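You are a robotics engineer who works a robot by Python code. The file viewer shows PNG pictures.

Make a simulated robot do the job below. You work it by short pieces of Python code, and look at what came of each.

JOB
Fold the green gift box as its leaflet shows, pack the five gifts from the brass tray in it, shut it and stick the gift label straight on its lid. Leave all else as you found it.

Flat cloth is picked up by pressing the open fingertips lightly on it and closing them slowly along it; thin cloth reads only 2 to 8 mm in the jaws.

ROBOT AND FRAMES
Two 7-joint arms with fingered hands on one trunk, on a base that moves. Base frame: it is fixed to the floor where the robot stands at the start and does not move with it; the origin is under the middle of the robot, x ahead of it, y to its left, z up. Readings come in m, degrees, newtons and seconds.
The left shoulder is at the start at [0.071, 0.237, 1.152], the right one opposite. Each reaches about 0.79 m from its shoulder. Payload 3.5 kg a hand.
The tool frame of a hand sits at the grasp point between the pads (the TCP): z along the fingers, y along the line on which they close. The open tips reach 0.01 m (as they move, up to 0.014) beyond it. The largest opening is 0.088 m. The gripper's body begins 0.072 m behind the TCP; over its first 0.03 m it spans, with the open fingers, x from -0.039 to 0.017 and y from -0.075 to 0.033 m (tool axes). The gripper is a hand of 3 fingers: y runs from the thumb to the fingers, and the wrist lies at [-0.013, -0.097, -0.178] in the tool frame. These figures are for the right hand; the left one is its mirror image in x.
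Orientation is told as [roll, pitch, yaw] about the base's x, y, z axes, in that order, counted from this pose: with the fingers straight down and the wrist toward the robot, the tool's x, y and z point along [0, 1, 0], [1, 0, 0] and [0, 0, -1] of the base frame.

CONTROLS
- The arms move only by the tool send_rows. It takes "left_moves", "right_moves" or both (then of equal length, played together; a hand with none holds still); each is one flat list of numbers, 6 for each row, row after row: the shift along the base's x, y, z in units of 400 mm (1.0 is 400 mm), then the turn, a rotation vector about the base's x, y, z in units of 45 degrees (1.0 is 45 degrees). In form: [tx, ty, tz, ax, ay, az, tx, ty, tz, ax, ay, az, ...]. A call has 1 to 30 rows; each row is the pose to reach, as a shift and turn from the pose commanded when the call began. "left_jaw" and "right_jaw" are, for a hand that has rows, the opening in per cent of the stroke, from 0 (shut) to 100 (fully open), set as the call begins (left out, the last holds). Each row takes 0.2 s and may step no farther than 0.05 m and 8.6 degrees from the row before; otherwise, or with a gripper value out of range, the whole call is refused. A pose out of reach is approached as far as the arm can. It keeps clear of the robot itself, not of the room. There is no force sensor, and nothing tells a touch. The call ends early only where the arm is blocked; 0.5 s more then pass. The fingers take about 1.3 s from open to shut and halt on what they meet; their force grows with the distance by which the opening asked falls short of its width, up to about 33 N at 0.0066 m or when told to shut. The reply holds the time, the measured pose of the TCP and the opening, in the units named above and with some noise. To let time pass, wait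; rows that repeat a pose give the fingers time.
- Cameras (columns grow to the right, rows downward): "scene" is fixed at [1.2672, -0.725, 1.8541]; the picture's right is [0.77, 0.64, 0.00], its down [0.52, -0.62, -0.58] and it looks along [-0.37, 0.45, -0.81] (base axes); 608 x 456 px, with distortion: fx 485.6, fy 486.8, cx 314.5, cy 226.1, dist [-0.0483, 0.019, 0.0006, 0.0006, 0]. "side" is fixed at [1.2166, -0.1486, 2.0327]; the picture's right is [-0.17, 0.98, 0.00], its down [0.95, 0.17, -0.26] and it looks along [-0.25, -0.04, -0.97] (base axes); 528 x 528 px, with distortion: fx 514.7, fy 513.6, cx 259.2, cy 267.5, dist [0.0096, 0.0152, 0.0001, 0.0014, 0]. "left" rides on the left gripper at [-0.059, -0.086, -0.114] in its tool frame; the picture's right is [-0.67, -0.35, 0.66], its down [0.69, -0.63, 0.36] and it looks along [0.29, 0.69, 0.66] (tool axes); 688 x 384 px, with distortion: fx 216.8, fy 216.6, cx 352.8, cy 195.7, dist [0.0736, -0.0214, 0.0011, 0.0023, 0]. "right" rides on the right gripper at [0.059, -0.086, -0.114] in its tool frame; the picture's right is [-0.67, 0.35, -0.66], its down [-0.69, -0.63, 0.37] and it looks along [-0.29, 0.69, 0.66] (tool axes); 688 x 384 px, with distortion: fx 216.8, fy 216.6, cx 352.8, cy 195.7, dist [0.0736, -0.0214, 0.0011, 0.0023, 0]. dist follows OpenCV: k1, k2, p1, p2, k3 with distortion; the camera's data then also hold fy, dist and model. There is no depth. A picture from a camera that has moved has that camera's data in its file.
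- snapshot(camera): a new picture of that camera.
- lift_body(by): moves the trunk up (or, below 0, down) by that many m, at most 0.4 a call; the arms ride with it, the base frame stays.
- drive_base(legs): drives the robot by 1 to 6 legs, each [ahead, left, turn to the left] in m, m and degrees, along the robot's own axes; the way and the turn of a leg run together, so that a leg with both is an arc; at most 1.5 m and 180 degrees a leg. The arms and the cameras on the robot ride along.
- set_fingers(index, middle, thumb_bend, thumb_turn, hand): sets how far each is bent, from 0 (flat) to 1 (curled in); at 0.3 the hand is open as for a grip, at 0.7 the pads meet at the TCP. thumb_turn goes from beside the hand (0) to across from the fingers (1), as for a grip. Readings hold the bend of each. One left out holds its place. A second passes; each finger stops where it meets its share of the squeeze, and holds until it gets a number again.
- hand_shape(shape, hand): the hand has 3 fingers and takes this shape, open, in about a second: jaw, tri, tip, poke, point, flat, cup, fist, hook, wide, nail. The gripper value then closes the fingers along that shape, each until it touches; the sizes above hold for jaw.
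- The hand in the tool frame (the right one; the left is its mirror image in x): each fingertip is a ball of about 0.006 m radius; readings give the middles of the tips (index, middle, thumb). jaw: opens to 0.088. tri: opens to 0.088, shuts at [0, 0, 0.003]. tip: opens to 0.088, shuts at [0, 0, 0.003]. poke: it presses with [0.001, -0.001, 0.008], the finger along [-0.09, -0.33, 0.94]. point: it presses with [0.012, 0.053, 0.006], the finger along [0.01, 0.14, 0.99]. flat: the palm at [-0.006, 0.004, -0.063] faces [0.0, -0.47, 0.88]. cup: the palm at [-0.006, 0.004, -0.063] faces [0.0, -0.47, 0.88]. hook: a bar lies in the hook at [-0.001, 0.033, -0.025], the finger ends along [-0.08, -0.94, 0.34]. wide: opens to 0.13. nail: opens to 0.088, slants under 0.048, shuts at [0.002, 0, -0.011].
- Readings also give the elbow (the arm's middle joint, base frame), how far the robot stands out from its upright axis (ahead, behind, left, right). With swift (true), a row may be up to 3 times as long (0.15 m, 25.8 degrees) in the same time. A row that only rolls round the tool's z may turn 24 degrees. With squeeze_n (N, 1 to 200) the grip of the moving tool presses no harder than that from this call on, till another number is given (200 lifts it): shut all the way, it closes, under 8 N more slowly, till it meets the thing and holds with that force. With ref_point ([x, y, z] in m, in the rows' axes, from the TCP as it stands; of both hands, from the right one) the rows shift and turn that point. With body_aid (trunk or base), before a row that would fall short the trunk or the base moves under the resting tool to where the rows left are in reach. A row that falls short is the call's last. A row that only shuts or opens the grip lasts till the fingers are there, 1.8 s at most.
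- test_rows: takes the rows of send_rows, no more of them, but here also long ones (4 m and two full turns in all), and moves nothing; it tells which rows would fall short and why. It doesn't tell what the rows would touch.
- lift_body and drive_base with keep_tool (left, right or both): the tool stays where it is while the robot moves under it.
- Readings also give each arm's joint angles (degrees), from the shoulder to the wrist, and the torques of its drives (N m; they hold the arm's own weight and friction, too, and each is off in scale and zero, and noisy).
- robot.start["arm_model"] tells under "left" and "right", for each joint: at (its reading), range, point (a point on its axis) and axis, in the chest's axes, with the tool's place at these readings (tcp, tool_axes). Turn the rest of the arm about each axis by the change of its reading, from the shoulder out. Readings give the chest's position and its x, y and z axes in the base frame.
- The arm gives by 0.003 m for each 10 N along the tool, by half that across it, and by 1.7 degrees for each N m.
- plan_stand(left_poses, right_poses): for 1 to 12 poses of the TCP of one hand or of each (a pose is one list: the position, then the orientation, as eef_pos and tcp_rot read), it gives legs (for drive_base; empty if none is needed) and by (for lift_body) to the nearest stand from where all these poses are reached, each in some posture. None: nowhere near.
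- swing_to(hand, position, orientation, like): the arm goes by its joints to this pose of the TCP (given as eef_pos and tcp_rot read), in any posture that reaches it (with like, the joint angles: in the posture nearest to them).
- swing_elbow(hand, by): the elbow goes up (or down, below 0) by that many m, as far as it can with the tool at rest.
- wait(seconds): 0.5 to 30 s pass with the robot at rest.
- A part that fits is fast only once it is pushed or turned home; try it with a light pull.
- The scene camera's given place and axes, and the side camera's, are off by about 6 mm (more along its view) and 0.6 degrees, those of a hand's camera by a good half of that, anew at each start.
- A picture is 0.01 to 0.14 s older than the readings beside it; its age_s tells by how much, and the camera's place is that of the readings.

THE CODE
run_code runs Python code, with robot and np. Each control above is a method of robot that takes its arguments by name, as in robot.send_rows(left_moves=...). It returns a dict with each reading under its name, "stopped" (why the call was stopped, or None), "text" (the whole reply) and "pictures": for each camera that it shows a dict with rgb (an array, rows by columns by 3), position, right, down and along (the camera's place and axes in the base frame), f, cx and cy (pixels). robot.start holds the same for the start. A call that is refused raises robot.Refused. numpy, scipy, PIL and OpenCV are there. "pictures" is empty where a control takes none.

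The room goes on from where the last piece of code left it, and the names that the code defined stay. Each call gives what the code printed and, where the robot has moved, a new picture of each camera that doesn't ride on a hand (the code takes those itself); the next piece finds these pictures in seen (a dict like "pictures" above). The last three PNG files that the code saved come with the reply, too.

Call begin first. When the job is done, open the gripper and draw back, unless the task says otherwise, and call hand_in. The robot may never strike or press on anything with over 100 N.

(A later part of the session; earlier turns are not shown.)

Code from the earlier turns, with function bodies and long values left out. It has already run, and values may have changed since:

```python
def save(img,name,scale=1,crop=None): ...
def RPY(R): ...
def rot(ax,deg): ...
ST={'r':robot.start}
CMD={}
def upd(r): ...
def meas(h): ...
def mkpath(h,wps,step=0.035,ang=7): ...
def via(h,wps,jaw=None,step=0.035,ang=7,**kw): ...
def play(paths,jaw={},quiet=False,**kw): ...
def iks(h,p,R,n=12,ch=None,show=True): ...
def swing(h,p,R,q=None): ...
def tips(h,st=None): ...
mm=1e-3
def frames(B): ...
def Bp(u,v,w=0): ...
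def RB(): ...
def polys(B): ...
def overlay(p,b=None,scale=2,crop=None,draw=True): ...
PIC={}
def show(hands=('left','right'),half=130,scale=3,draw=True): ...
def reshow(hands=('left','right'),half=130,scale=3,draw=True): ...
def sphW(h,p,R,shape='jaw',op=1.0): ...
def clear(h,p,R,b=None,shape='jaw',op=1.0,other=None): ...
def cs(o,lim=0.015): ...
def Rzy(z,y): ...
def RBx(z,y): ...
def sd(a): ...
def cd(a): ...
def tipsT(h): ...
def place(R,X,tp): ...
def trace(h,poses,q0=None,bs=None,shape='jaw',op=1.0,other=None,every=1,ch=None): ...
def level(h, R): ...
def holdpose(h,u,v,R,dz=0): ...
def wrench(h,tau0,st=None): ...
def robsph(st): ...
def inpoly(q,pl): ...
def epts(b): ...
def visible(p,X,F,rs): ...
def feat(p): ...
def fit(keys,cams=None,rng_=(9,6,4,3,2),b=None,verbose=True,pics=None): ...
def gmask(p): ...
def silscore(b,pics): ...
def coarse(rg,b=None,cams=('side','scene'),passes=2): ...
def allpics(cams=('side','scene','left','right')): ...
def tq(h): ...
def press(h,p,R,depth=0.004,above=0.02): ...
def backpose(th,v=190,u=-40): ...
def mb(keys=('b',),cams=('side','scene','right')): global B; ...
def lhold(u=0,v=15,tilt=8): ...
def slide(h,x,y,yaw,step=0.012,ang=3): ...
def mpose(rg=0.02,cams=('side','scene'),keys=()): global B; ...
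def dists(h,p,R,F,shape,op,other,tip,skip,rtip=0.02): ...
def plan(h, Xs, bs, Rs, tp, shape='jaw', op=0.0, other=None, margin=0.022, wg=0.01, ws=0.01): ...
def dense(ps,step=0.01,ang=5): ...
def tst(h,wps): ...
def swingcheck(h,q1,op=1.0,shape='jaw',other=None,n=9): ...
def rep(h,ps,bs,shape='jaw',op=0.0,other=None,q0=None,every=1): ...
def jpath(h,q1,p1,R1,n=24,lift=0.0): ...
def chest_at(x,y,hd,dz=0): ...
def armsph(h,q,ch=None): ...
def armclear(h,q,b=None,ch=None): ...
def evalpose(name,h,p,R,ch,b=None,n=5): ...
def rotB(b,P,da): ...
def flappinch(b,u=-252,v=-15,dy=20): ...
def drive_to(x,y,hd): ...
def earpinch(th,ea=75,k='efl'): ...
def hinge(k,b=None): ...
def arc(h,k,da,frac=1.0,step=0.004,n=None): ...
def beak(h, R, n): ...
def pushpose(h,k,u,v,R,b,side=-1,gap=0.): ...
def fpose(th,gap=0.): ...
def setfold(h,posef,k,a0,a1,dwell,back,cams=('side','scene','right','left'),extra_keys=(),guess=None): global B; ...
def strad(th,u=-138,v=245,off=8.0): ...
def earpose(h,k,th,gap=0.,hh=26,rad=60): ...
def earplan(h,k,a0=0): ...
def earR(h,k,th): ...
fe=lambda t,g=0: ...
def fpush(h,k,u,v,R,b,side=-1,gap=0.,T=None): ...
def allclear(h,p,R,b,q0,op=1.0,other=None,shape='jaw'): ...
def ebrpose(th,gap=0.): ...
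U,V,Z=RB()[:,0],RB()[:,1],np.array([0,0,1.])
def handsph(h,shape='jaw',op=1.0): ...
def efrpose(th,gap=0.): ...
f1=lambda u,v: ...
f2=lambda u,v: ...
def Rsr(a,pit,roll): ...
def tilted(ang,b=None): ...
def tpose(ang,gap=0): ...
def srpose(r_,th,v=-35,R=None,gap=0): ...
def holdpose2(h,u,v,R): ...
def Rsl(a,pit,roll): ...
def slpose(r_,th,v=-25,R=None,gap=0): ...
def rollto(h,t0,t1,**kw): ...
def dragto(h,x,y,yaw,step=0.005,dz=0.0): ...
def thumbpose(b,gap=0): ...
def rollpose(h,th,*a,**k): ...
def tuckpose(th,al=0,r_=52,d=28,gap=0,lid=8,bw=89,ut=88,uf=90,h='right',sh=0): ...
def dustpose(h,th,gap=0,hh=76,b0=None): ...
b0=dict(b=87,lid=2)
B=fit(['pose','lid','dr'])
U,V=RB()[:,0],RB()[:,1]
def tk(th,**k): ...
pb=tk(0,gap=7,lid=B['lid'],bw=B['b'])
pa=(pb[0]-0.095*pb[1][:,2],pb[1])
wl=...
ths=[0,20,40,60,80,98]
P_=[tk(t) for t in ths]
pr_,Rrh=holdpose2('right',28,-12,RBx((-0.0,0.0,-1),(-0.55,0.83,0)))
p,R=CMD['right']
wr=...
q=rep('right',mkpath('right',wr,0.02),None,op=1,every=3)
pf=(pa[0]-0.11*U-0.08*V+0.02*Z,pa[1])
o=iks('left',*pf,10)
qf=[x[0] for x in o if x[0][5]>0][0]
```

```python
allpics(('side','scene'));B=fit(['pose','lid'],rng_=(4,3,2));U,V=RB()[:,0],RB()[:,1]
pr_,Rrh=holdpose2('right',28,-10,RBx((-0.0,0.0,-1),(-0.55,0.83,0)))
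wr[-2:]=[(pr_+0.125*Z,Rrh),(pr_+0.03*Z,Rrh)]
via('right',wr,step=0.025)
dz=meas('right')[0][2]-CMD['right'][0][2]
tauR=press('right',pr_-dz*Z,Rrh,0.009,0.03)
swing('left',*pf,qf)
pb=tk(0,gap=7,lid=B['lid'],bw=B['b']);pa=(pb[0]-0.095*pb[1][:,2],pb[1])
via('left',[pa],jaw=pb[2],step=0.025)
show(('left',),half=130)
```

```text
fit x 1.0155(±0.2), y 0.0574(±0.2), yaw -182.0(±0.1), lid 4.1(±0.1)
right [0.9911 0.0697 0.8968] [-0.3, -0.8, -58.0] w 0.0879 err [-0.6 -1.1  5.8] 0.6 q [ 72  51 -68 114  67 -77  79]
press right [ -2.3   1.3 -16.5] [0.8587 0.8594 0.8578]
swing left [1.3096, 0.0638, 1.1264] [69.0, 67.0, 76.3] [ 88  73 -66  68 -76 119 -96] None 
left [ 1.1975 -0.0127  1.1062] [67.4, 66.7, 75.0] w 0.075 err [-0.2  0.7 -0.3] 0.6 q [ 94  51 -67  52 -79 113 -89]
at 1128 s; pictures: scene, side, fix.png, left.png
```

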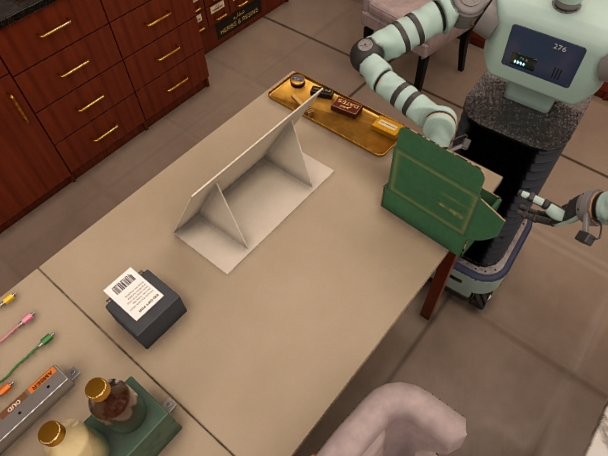

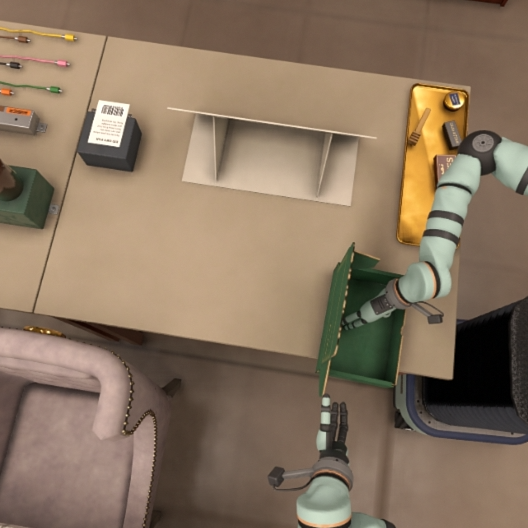

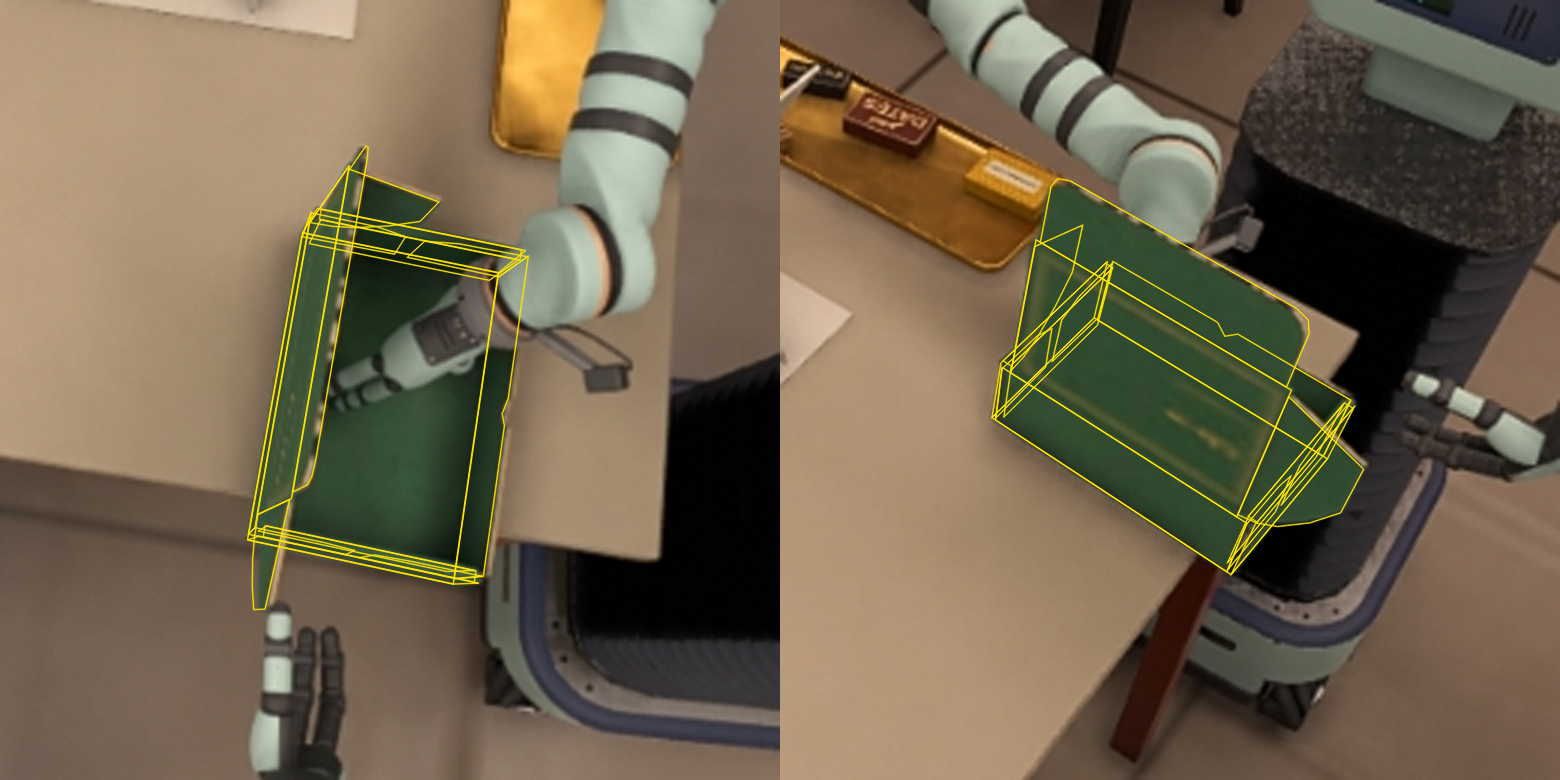

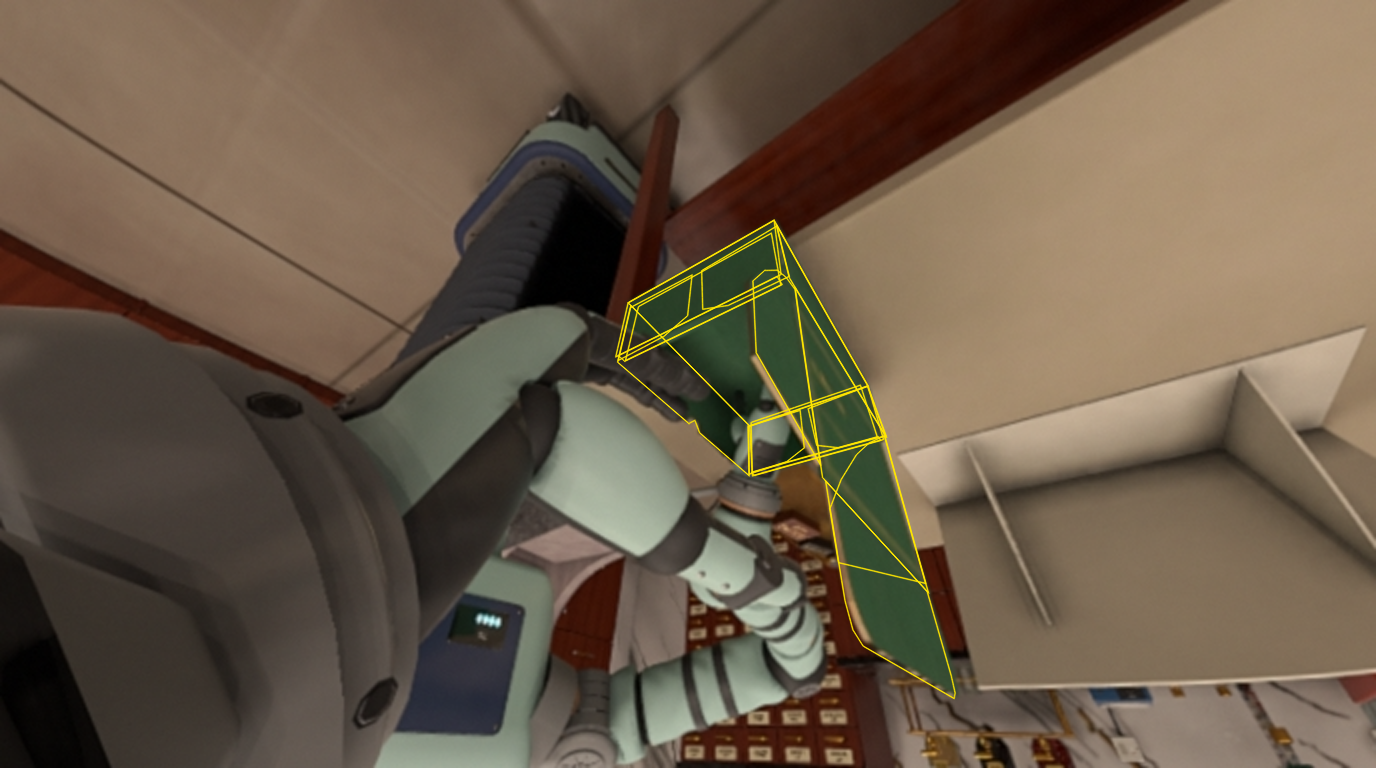

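```python
via('left',[pb[:2]],step=0.012)
def lidc(h,k='lid',b=None): F=frames(b or B)[k];return np.round((tips(h)-F[1])@F[0]/mm)
print(lidc('left'))
def tuckto(t0,t1,n=3,**k):
    P_=[tk(t,**k) for t in np.linspace(t0,t1,n+1)[1:]]
    return play({'left':dense([CMD['left']]+[a[:2] for a in P_],0.005)[1:]},{'left':P_[-1][2]},quiet=True)
tuckto(-1,0,n=1);tuckto(0,20,4);tuckto(20,40,4)
allpics();B.update(b=88,lid=10,t=30);B=coarse({'lid':8,'t':20});B=fit(['pose','lid','t']);reshow(('left',),half=130);print(lidc('left'),lidc('left','t'),tipsT('left'))
```

```text
left [ 1.1061 -0.0245  1.0934] [67.4, 66.7, 75.0] w 0.075 err [ 1.9 -1.6  0.6] 0.6 q [ 94  42 -65  53 -78 102 -77]
[[-94. 277.  12.]
 [-92. 283.  25.]
 [-86. 358. -17.]]
coarse {'lid': 10.0, 't': 34.0}
fit x 1.0148(±0.2), y 0.0579(±0.2), yaw -181.8(±0.1), lid 9.3(±0.1), t 37.8(±0.8)
[[-95. 279.  11.]
 [-93. 275.  22.]
 [-80. 354.  27.]] [[-95. 291.  24.]
 [-93. 295.  36.]
 [-80. 361.  -9.]] [[-0.0034  0.0367  0.0034]
 [ 0.0091  0.0388  0.0031]
 [-0.0011 -0.0414  0.002 ]]
at 1138 s; pictures: scene, side, fix.png, left.png
```

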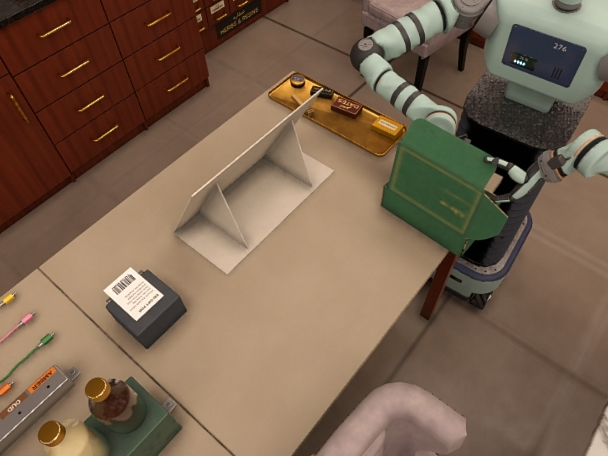

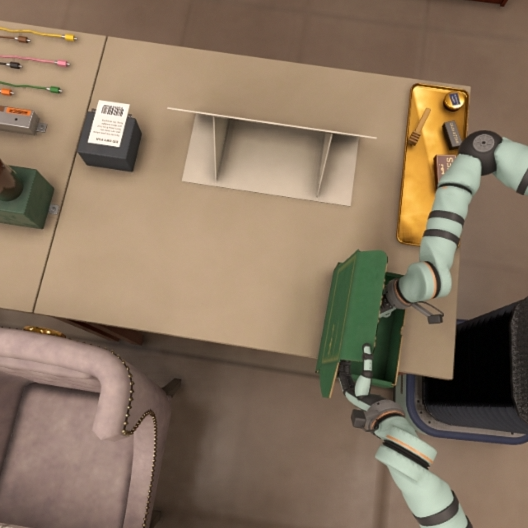

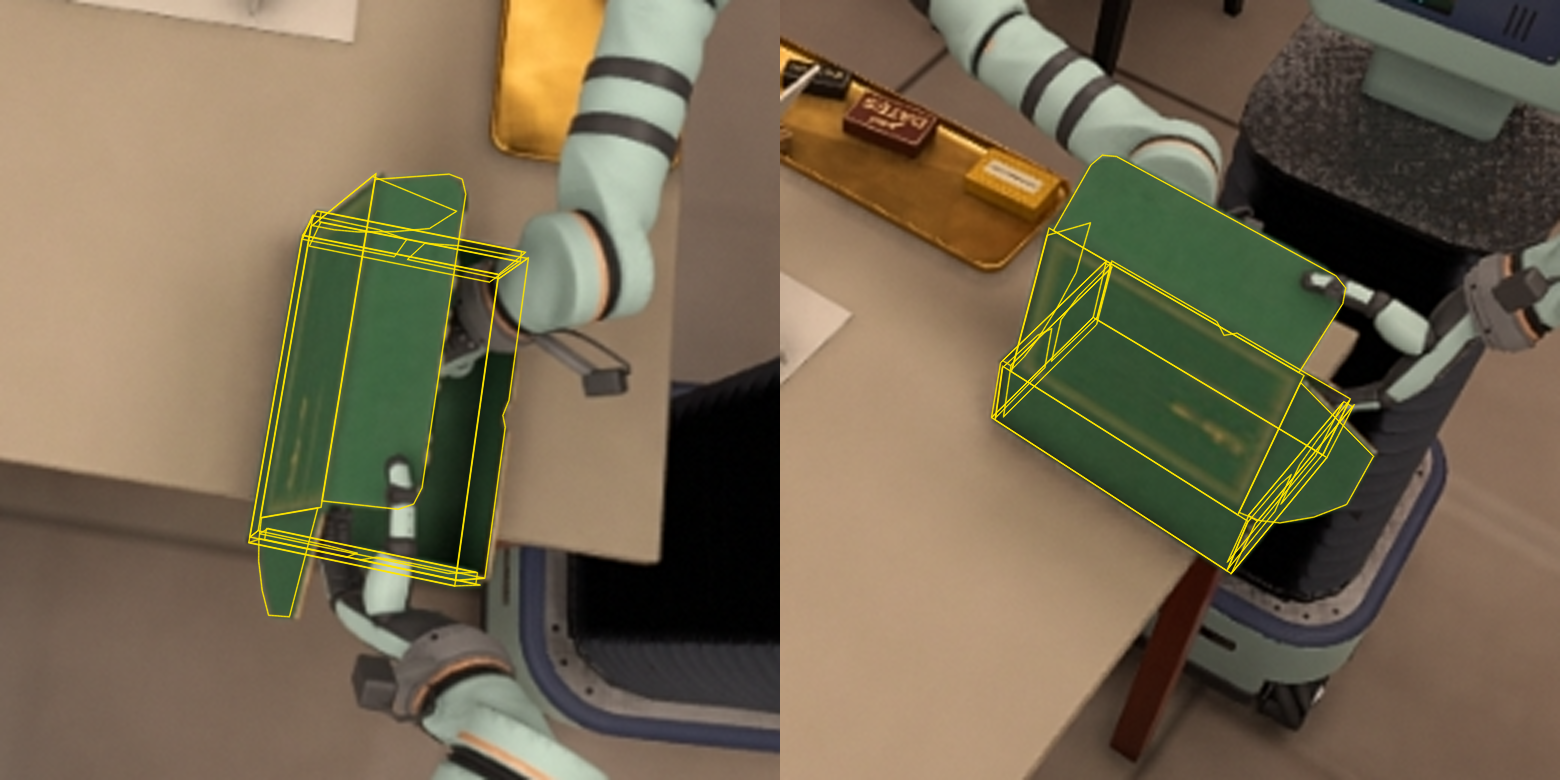

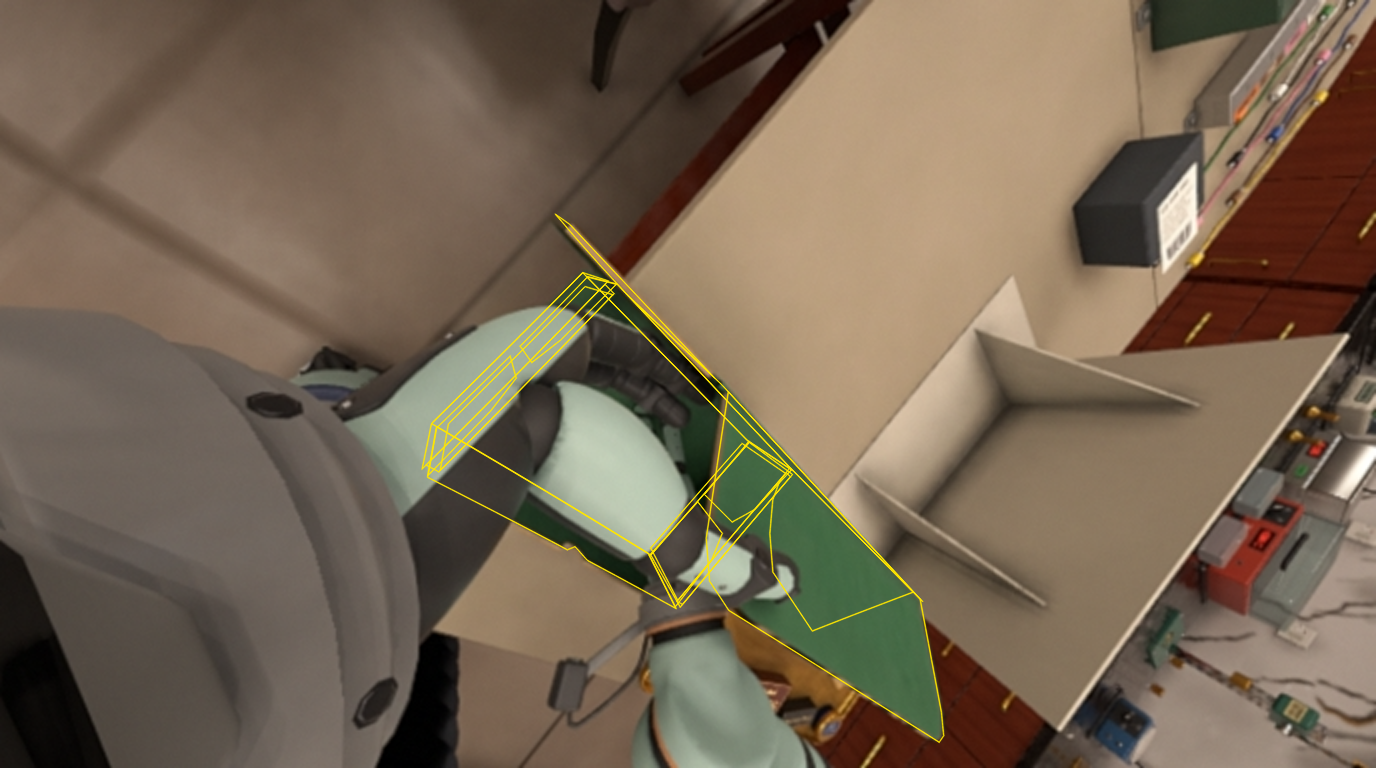

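```python
for a in (40,55,70,85): tuckto(a,a+15,3)
allpics();B.update(t=98);B=coarse({'lid':6,'t':15});B=fit(['pose','lid','t']);reshow(('left','right'),half=130);print(lidc('left'),lidc('left','t'),ST['r']['left_joint angles'])
```

```text
MSG: left hand out of reach, approached as far as the arm can: row 3 (row 3: joint 5 at its end (1 is at the shoulder); short by 0.004 m and 7.0 degrees)
STOPPED: None
left [1.0979 0.0266 1.0645] [-85.1, 31.9, -61.5] w 0.057 err [0.5 1.5 5.9] 6.9 q [  58   52  -44  119 -164   60  -36]
coarse {'lid': 5.656, 't': 86.75}
fit x 1.0152(±0.2), y 0.0572(±0.2), yaw -182.3(±0.1), lid 6.8(±0.1), t 85.9(±0.7)
[[-99. 277.  11.]
 [-94. 268.  23.]
 [-66. 314.  66.]] [[-99. 314.  29.]
 [-94. 325.  39.]
 [-66. 372.  -4.]] [58.3, 51.9, -44.3, 119.4, -164.0, 59.5, -36.0]
at 1146 s; pictures: scene, side, fix.png, left.png, right.png
```

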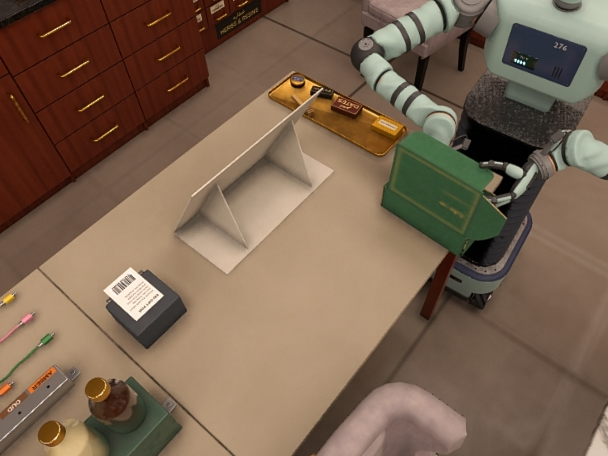

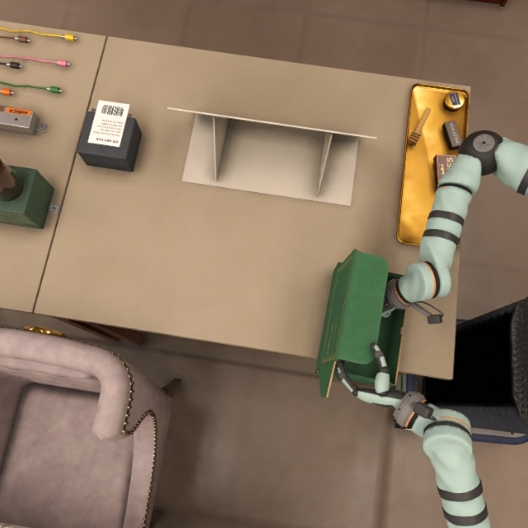

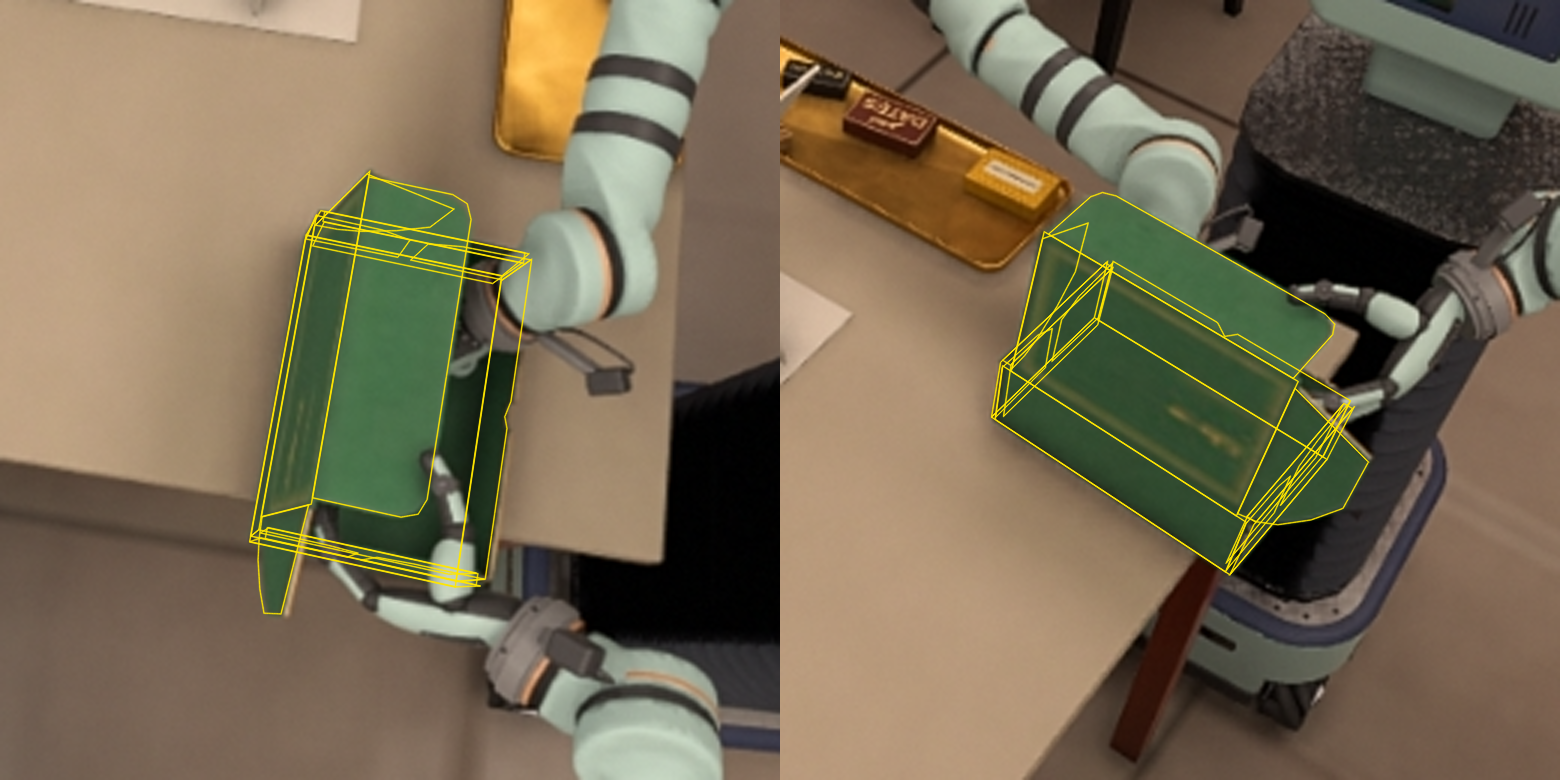

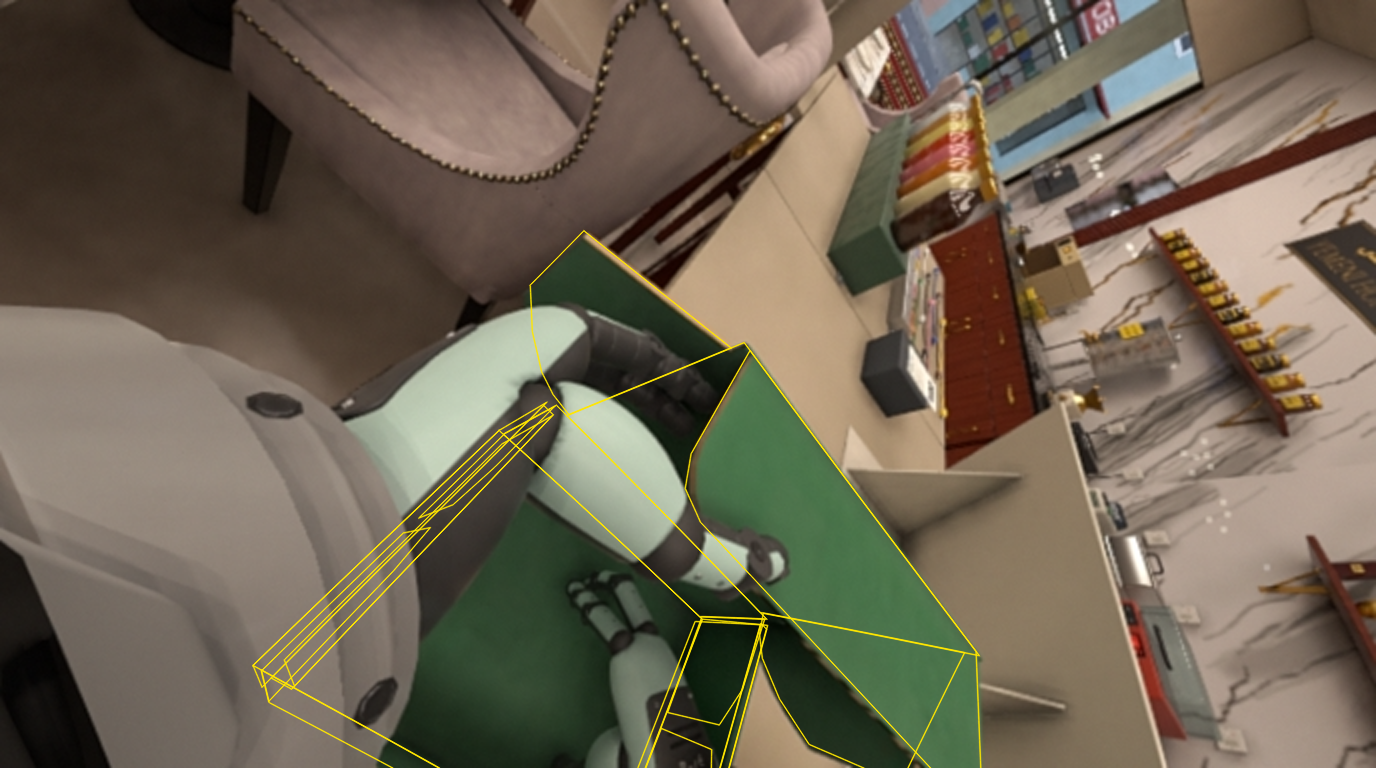

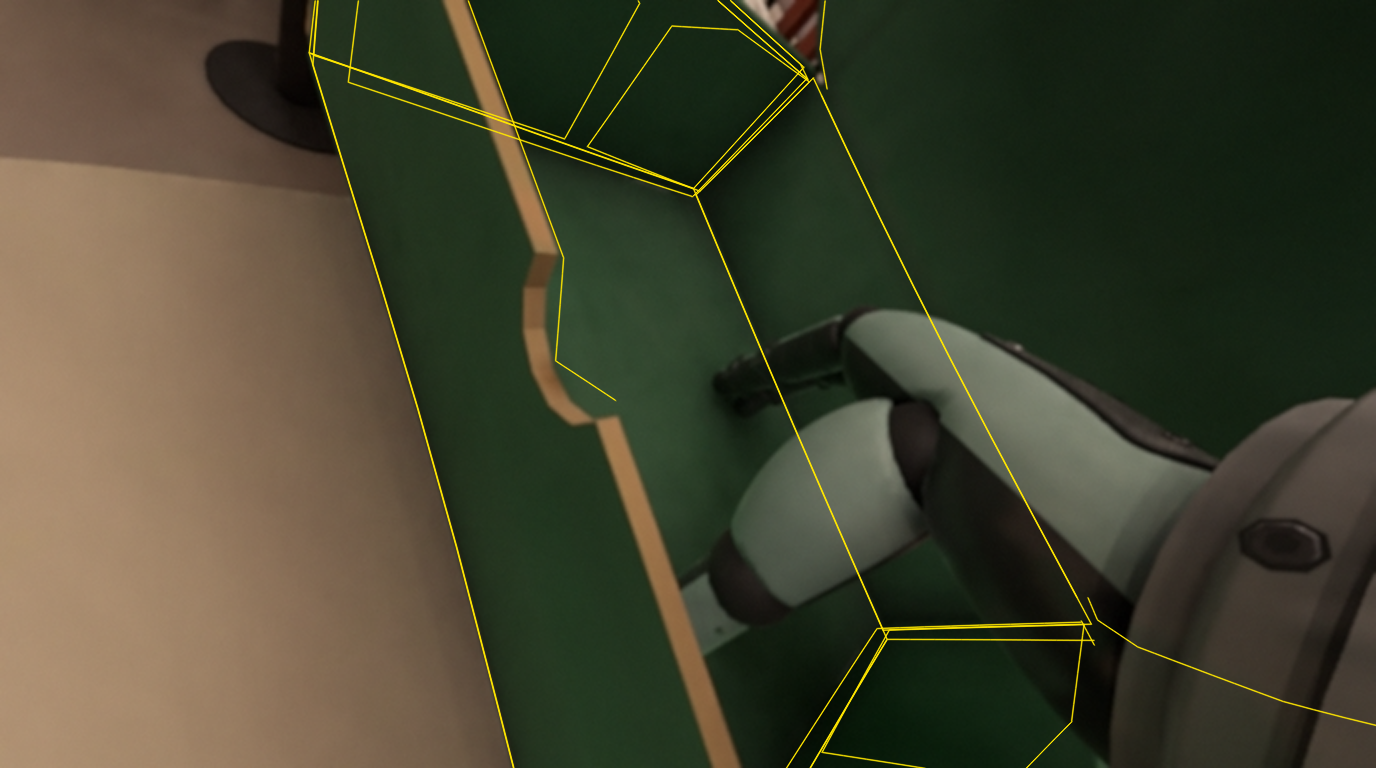

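```python
p,R=CMD['left'];T=tips('left')[2];tp=R.T@(T-p)
R2=rot('z',-10)@R;T2=T-0.015*Z+0.009*V
print(cs(clear('left',T2-R2@tp,R2,dict(B,t=100,lid=5),'jaw',0.65),0.012))
P_=dense([CMD['left'],(T2-R2@tp,R2)],0.004,3)[1:];tst('left',P_)
R3=rot('z',0)@R;tst('left',dense([CMD['left'],(T2-R3@tp,R3)],0.004,3)[1:]);print(cs(clear('left',T2-R3@tp,R3,dict(B,t=100,lid=5),'jaw',0.65),0.012))
```

```text
{'lid': -2, 't': -8, 'dl': -1}
every row is in reach
left hand would fall short: row 5 (row 5: joint 5 at its end (1 is at the shoulder); short by 0.004 m and 0.0 degrees; another posture of the arm reaches the last pose; with body_aid the robot looks for a place from which the rows are in reach)
{'lid': 2, 't': -7, 'dl': 5}
at 1148 s; pictures: scene, side
```

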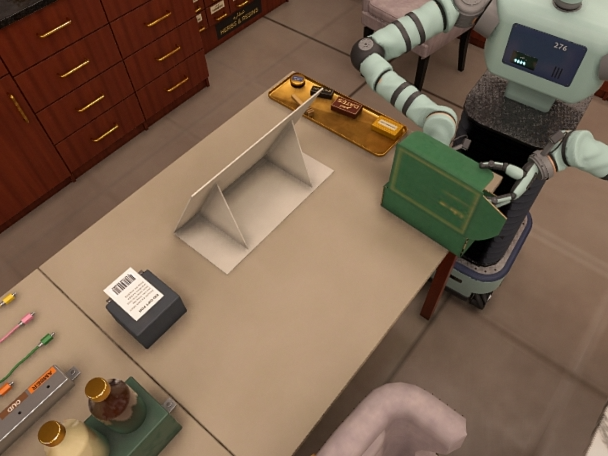

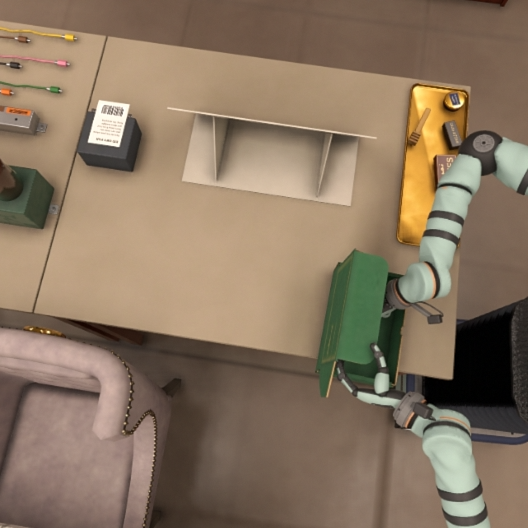

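```python
r=play({'left':P_})
allpics();B.update(t=102,lid=5);B=coarse({'lid':6,'t':12});B=fit(['pose','lid','t']);save(overlay(PIC['left'],None,2),'a.png');print(lidc('left','t'))
upd(robot.wait(seconds=5))
p,R=CMD['left'];via('left',[(p+0.02*Z-0.006*V-0.012*U,R),(p+0.036*Z-0.014*V-0.05*U,R),(p+0.04*Z-0.04*V-0.10*U,R)],step=0.008)
allpics();B.update(t=78,lid=5);B=coarse({'lid':6,'t':15});B=fit(['pose','lid','t']);reshow(('left',),half=130)
```

```text
left [1.0943 0.014  1.0503] [-85.4, 32.0, -71.5] w 0.0526 err [ 1.7 -1.1  0.8] 0.3 q [  59   53  -47  111 -144   43  -48]
coarse {'lid': 2.3, 't': 105.6}
fit x 1.0151(±0.2), y 0.0575(±0.2), yaw -182.1(±0.1), lid 3.1(±0.1), t 104.4(±0.5)
[[-88. 325.  38.]
 [-87. 333.  48.]
 [-68. 368.  -6.]]
left [1.1944 0.0501 1.0874] [-85.3, 31.9, -71.5] w 0.0528 err [ 0.4 -1.5 -2.1] 0.2 q [  53   75  -40  118 -117   33  -59]
coarse {'lid': 3.2, 't': 77.25}
fit x 1.0150(±0.2), y 0.0576(±0.2), yaw -182.1(±0.1), lid 4.6(±0.1), t 82.2(±0.5)
at 1164 s; pictures: scene, side, a.png, fix.png, left.png
```

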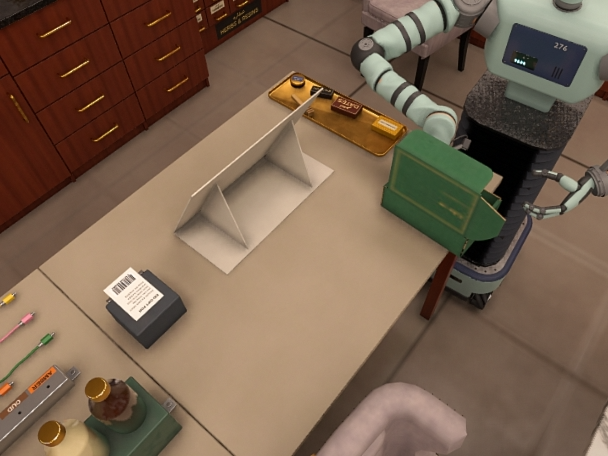

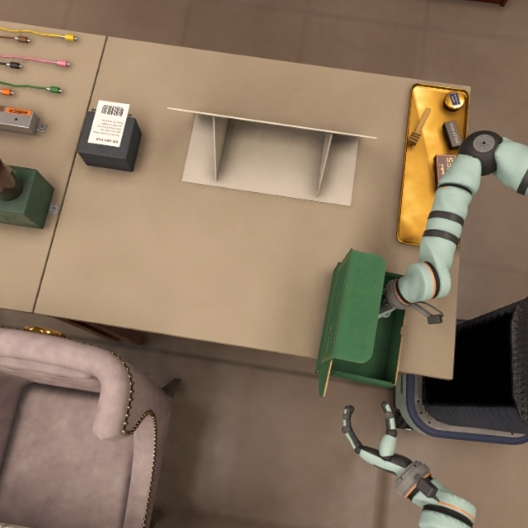

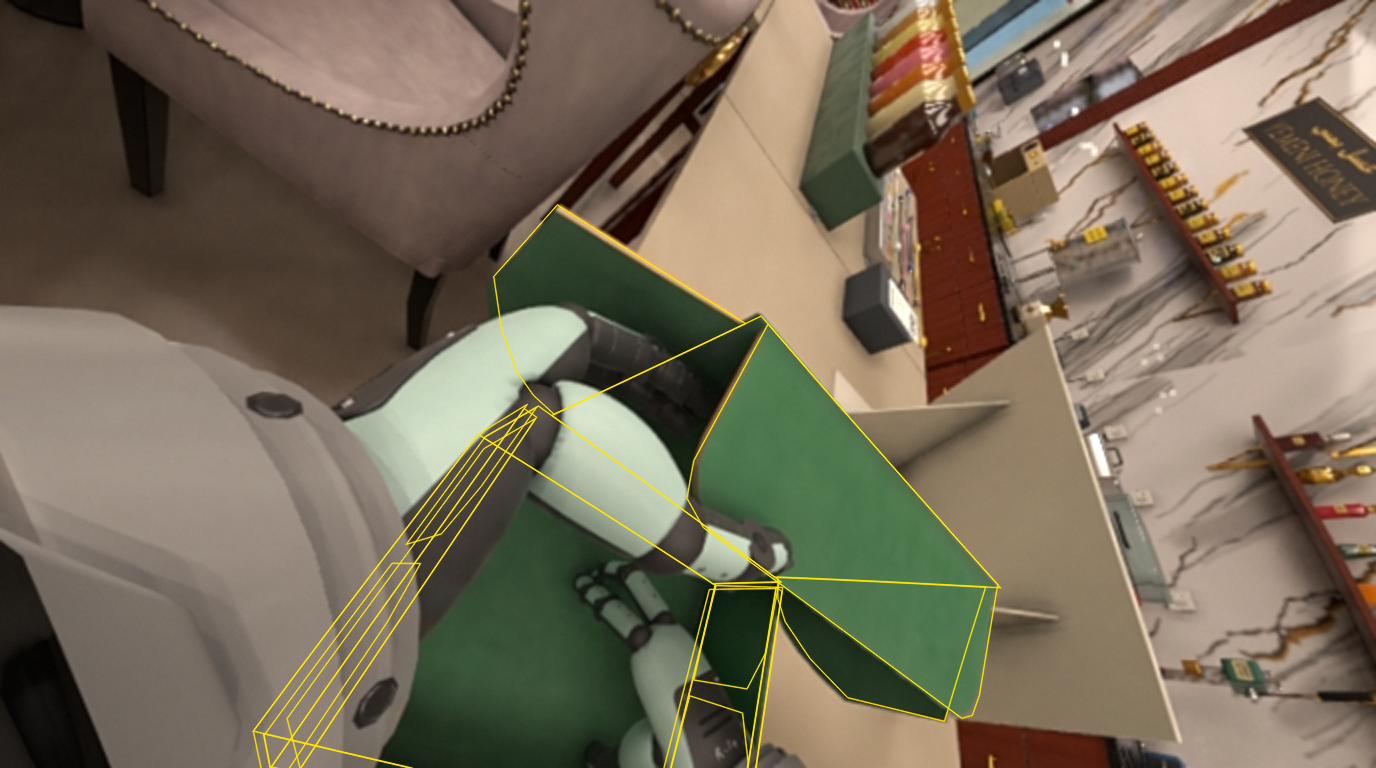

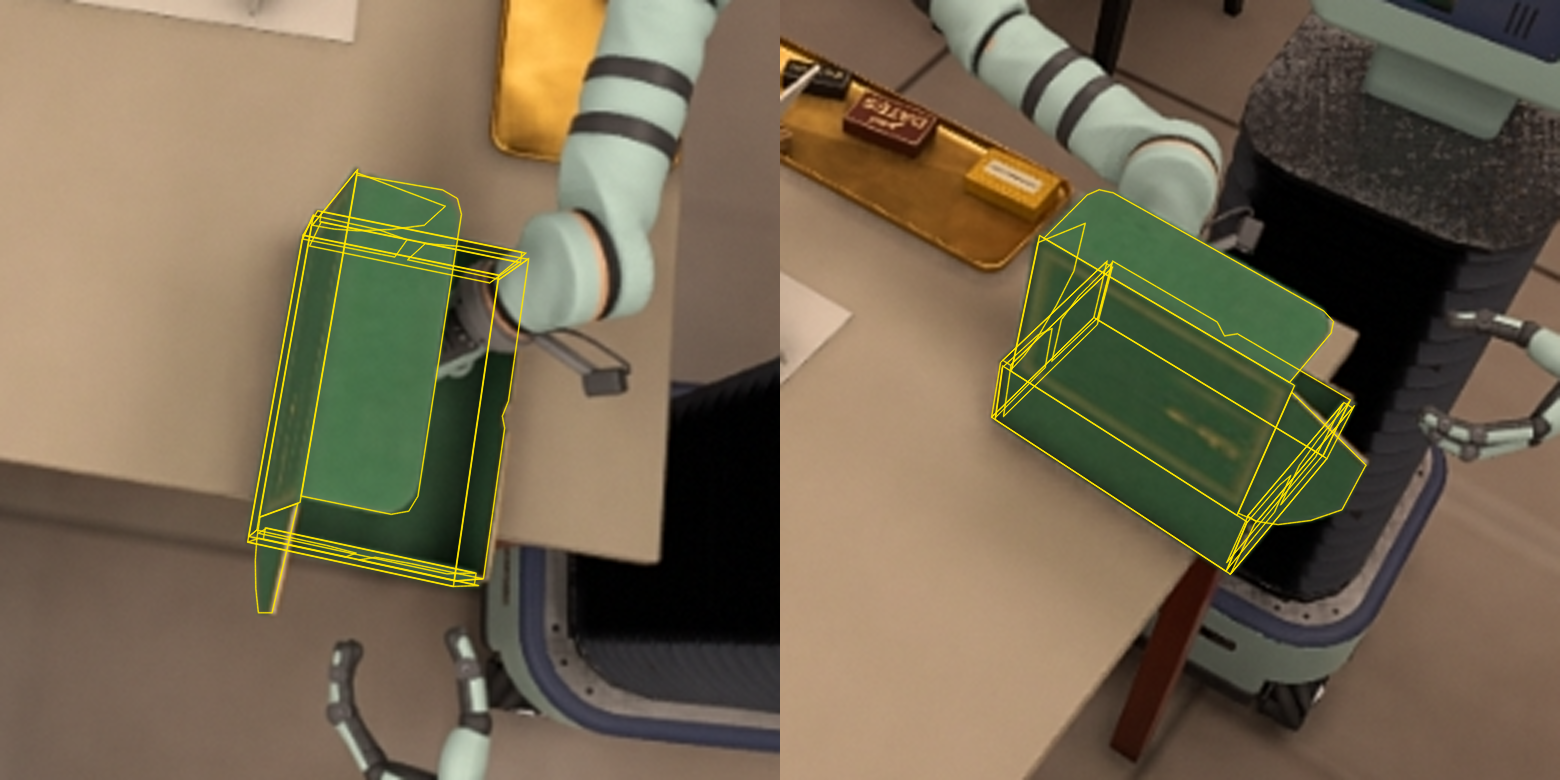

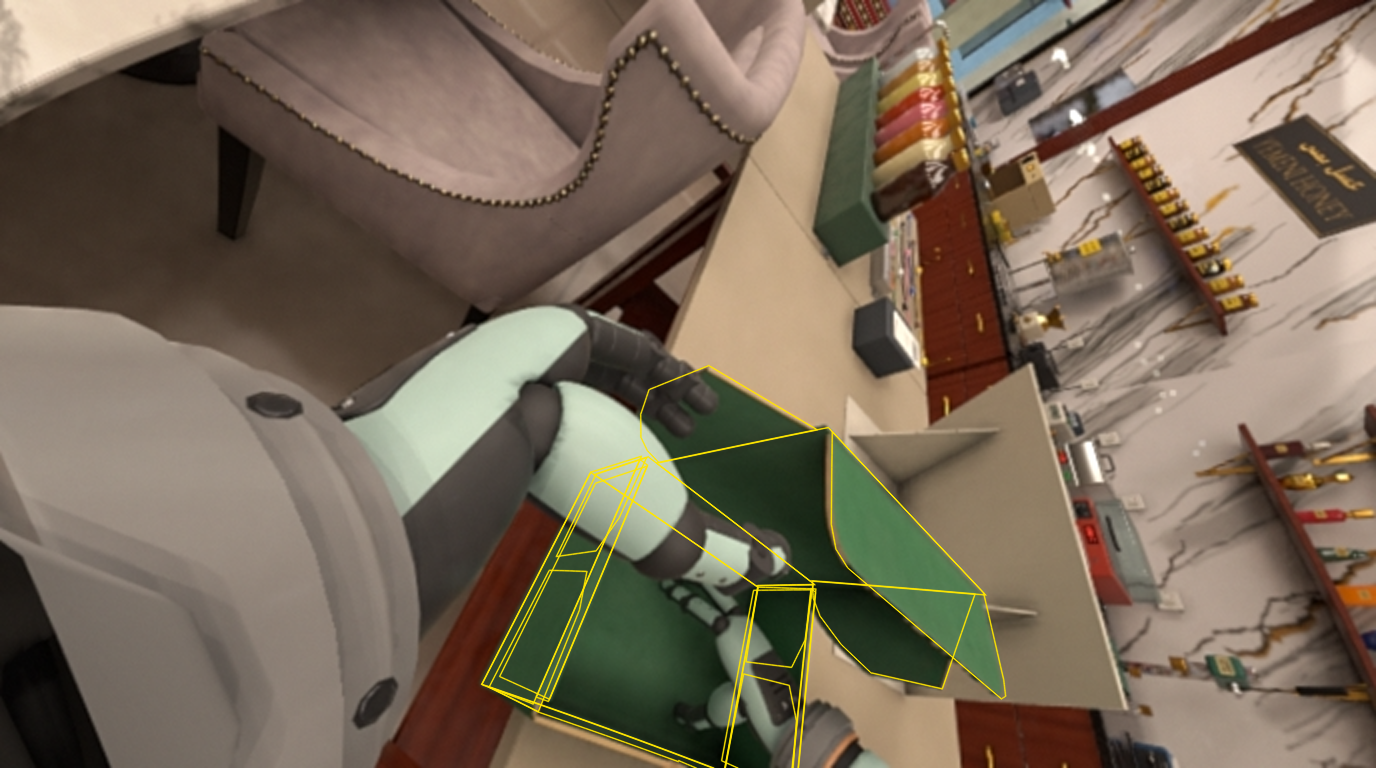

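```python
import inspect
show()
print(ST['r']['left_joint angles'],meas('left'))
b0=dict(b=87,lid=2)
pb=dustpose('left',0,14,b0=b0)
print(pb[0],RPY(pb[1]))
```

```text
[53.1, 74.8, -39.6, 118.2, -116.9, 33.1, -59.4] (array([1.1944, 0.0501, 1.0874]), array([[-0.0894,  0.2694, -0.9589],
       [ 0.5254, -0.8051, -0.2752],
       [-0.8461, -0.5284, -0.0696]]))
[ 1.163  -0.0055  0.9988] [-72.       0.     -80.0585]
at 1167 s; pictures: fix.png, left.png, right.png
```

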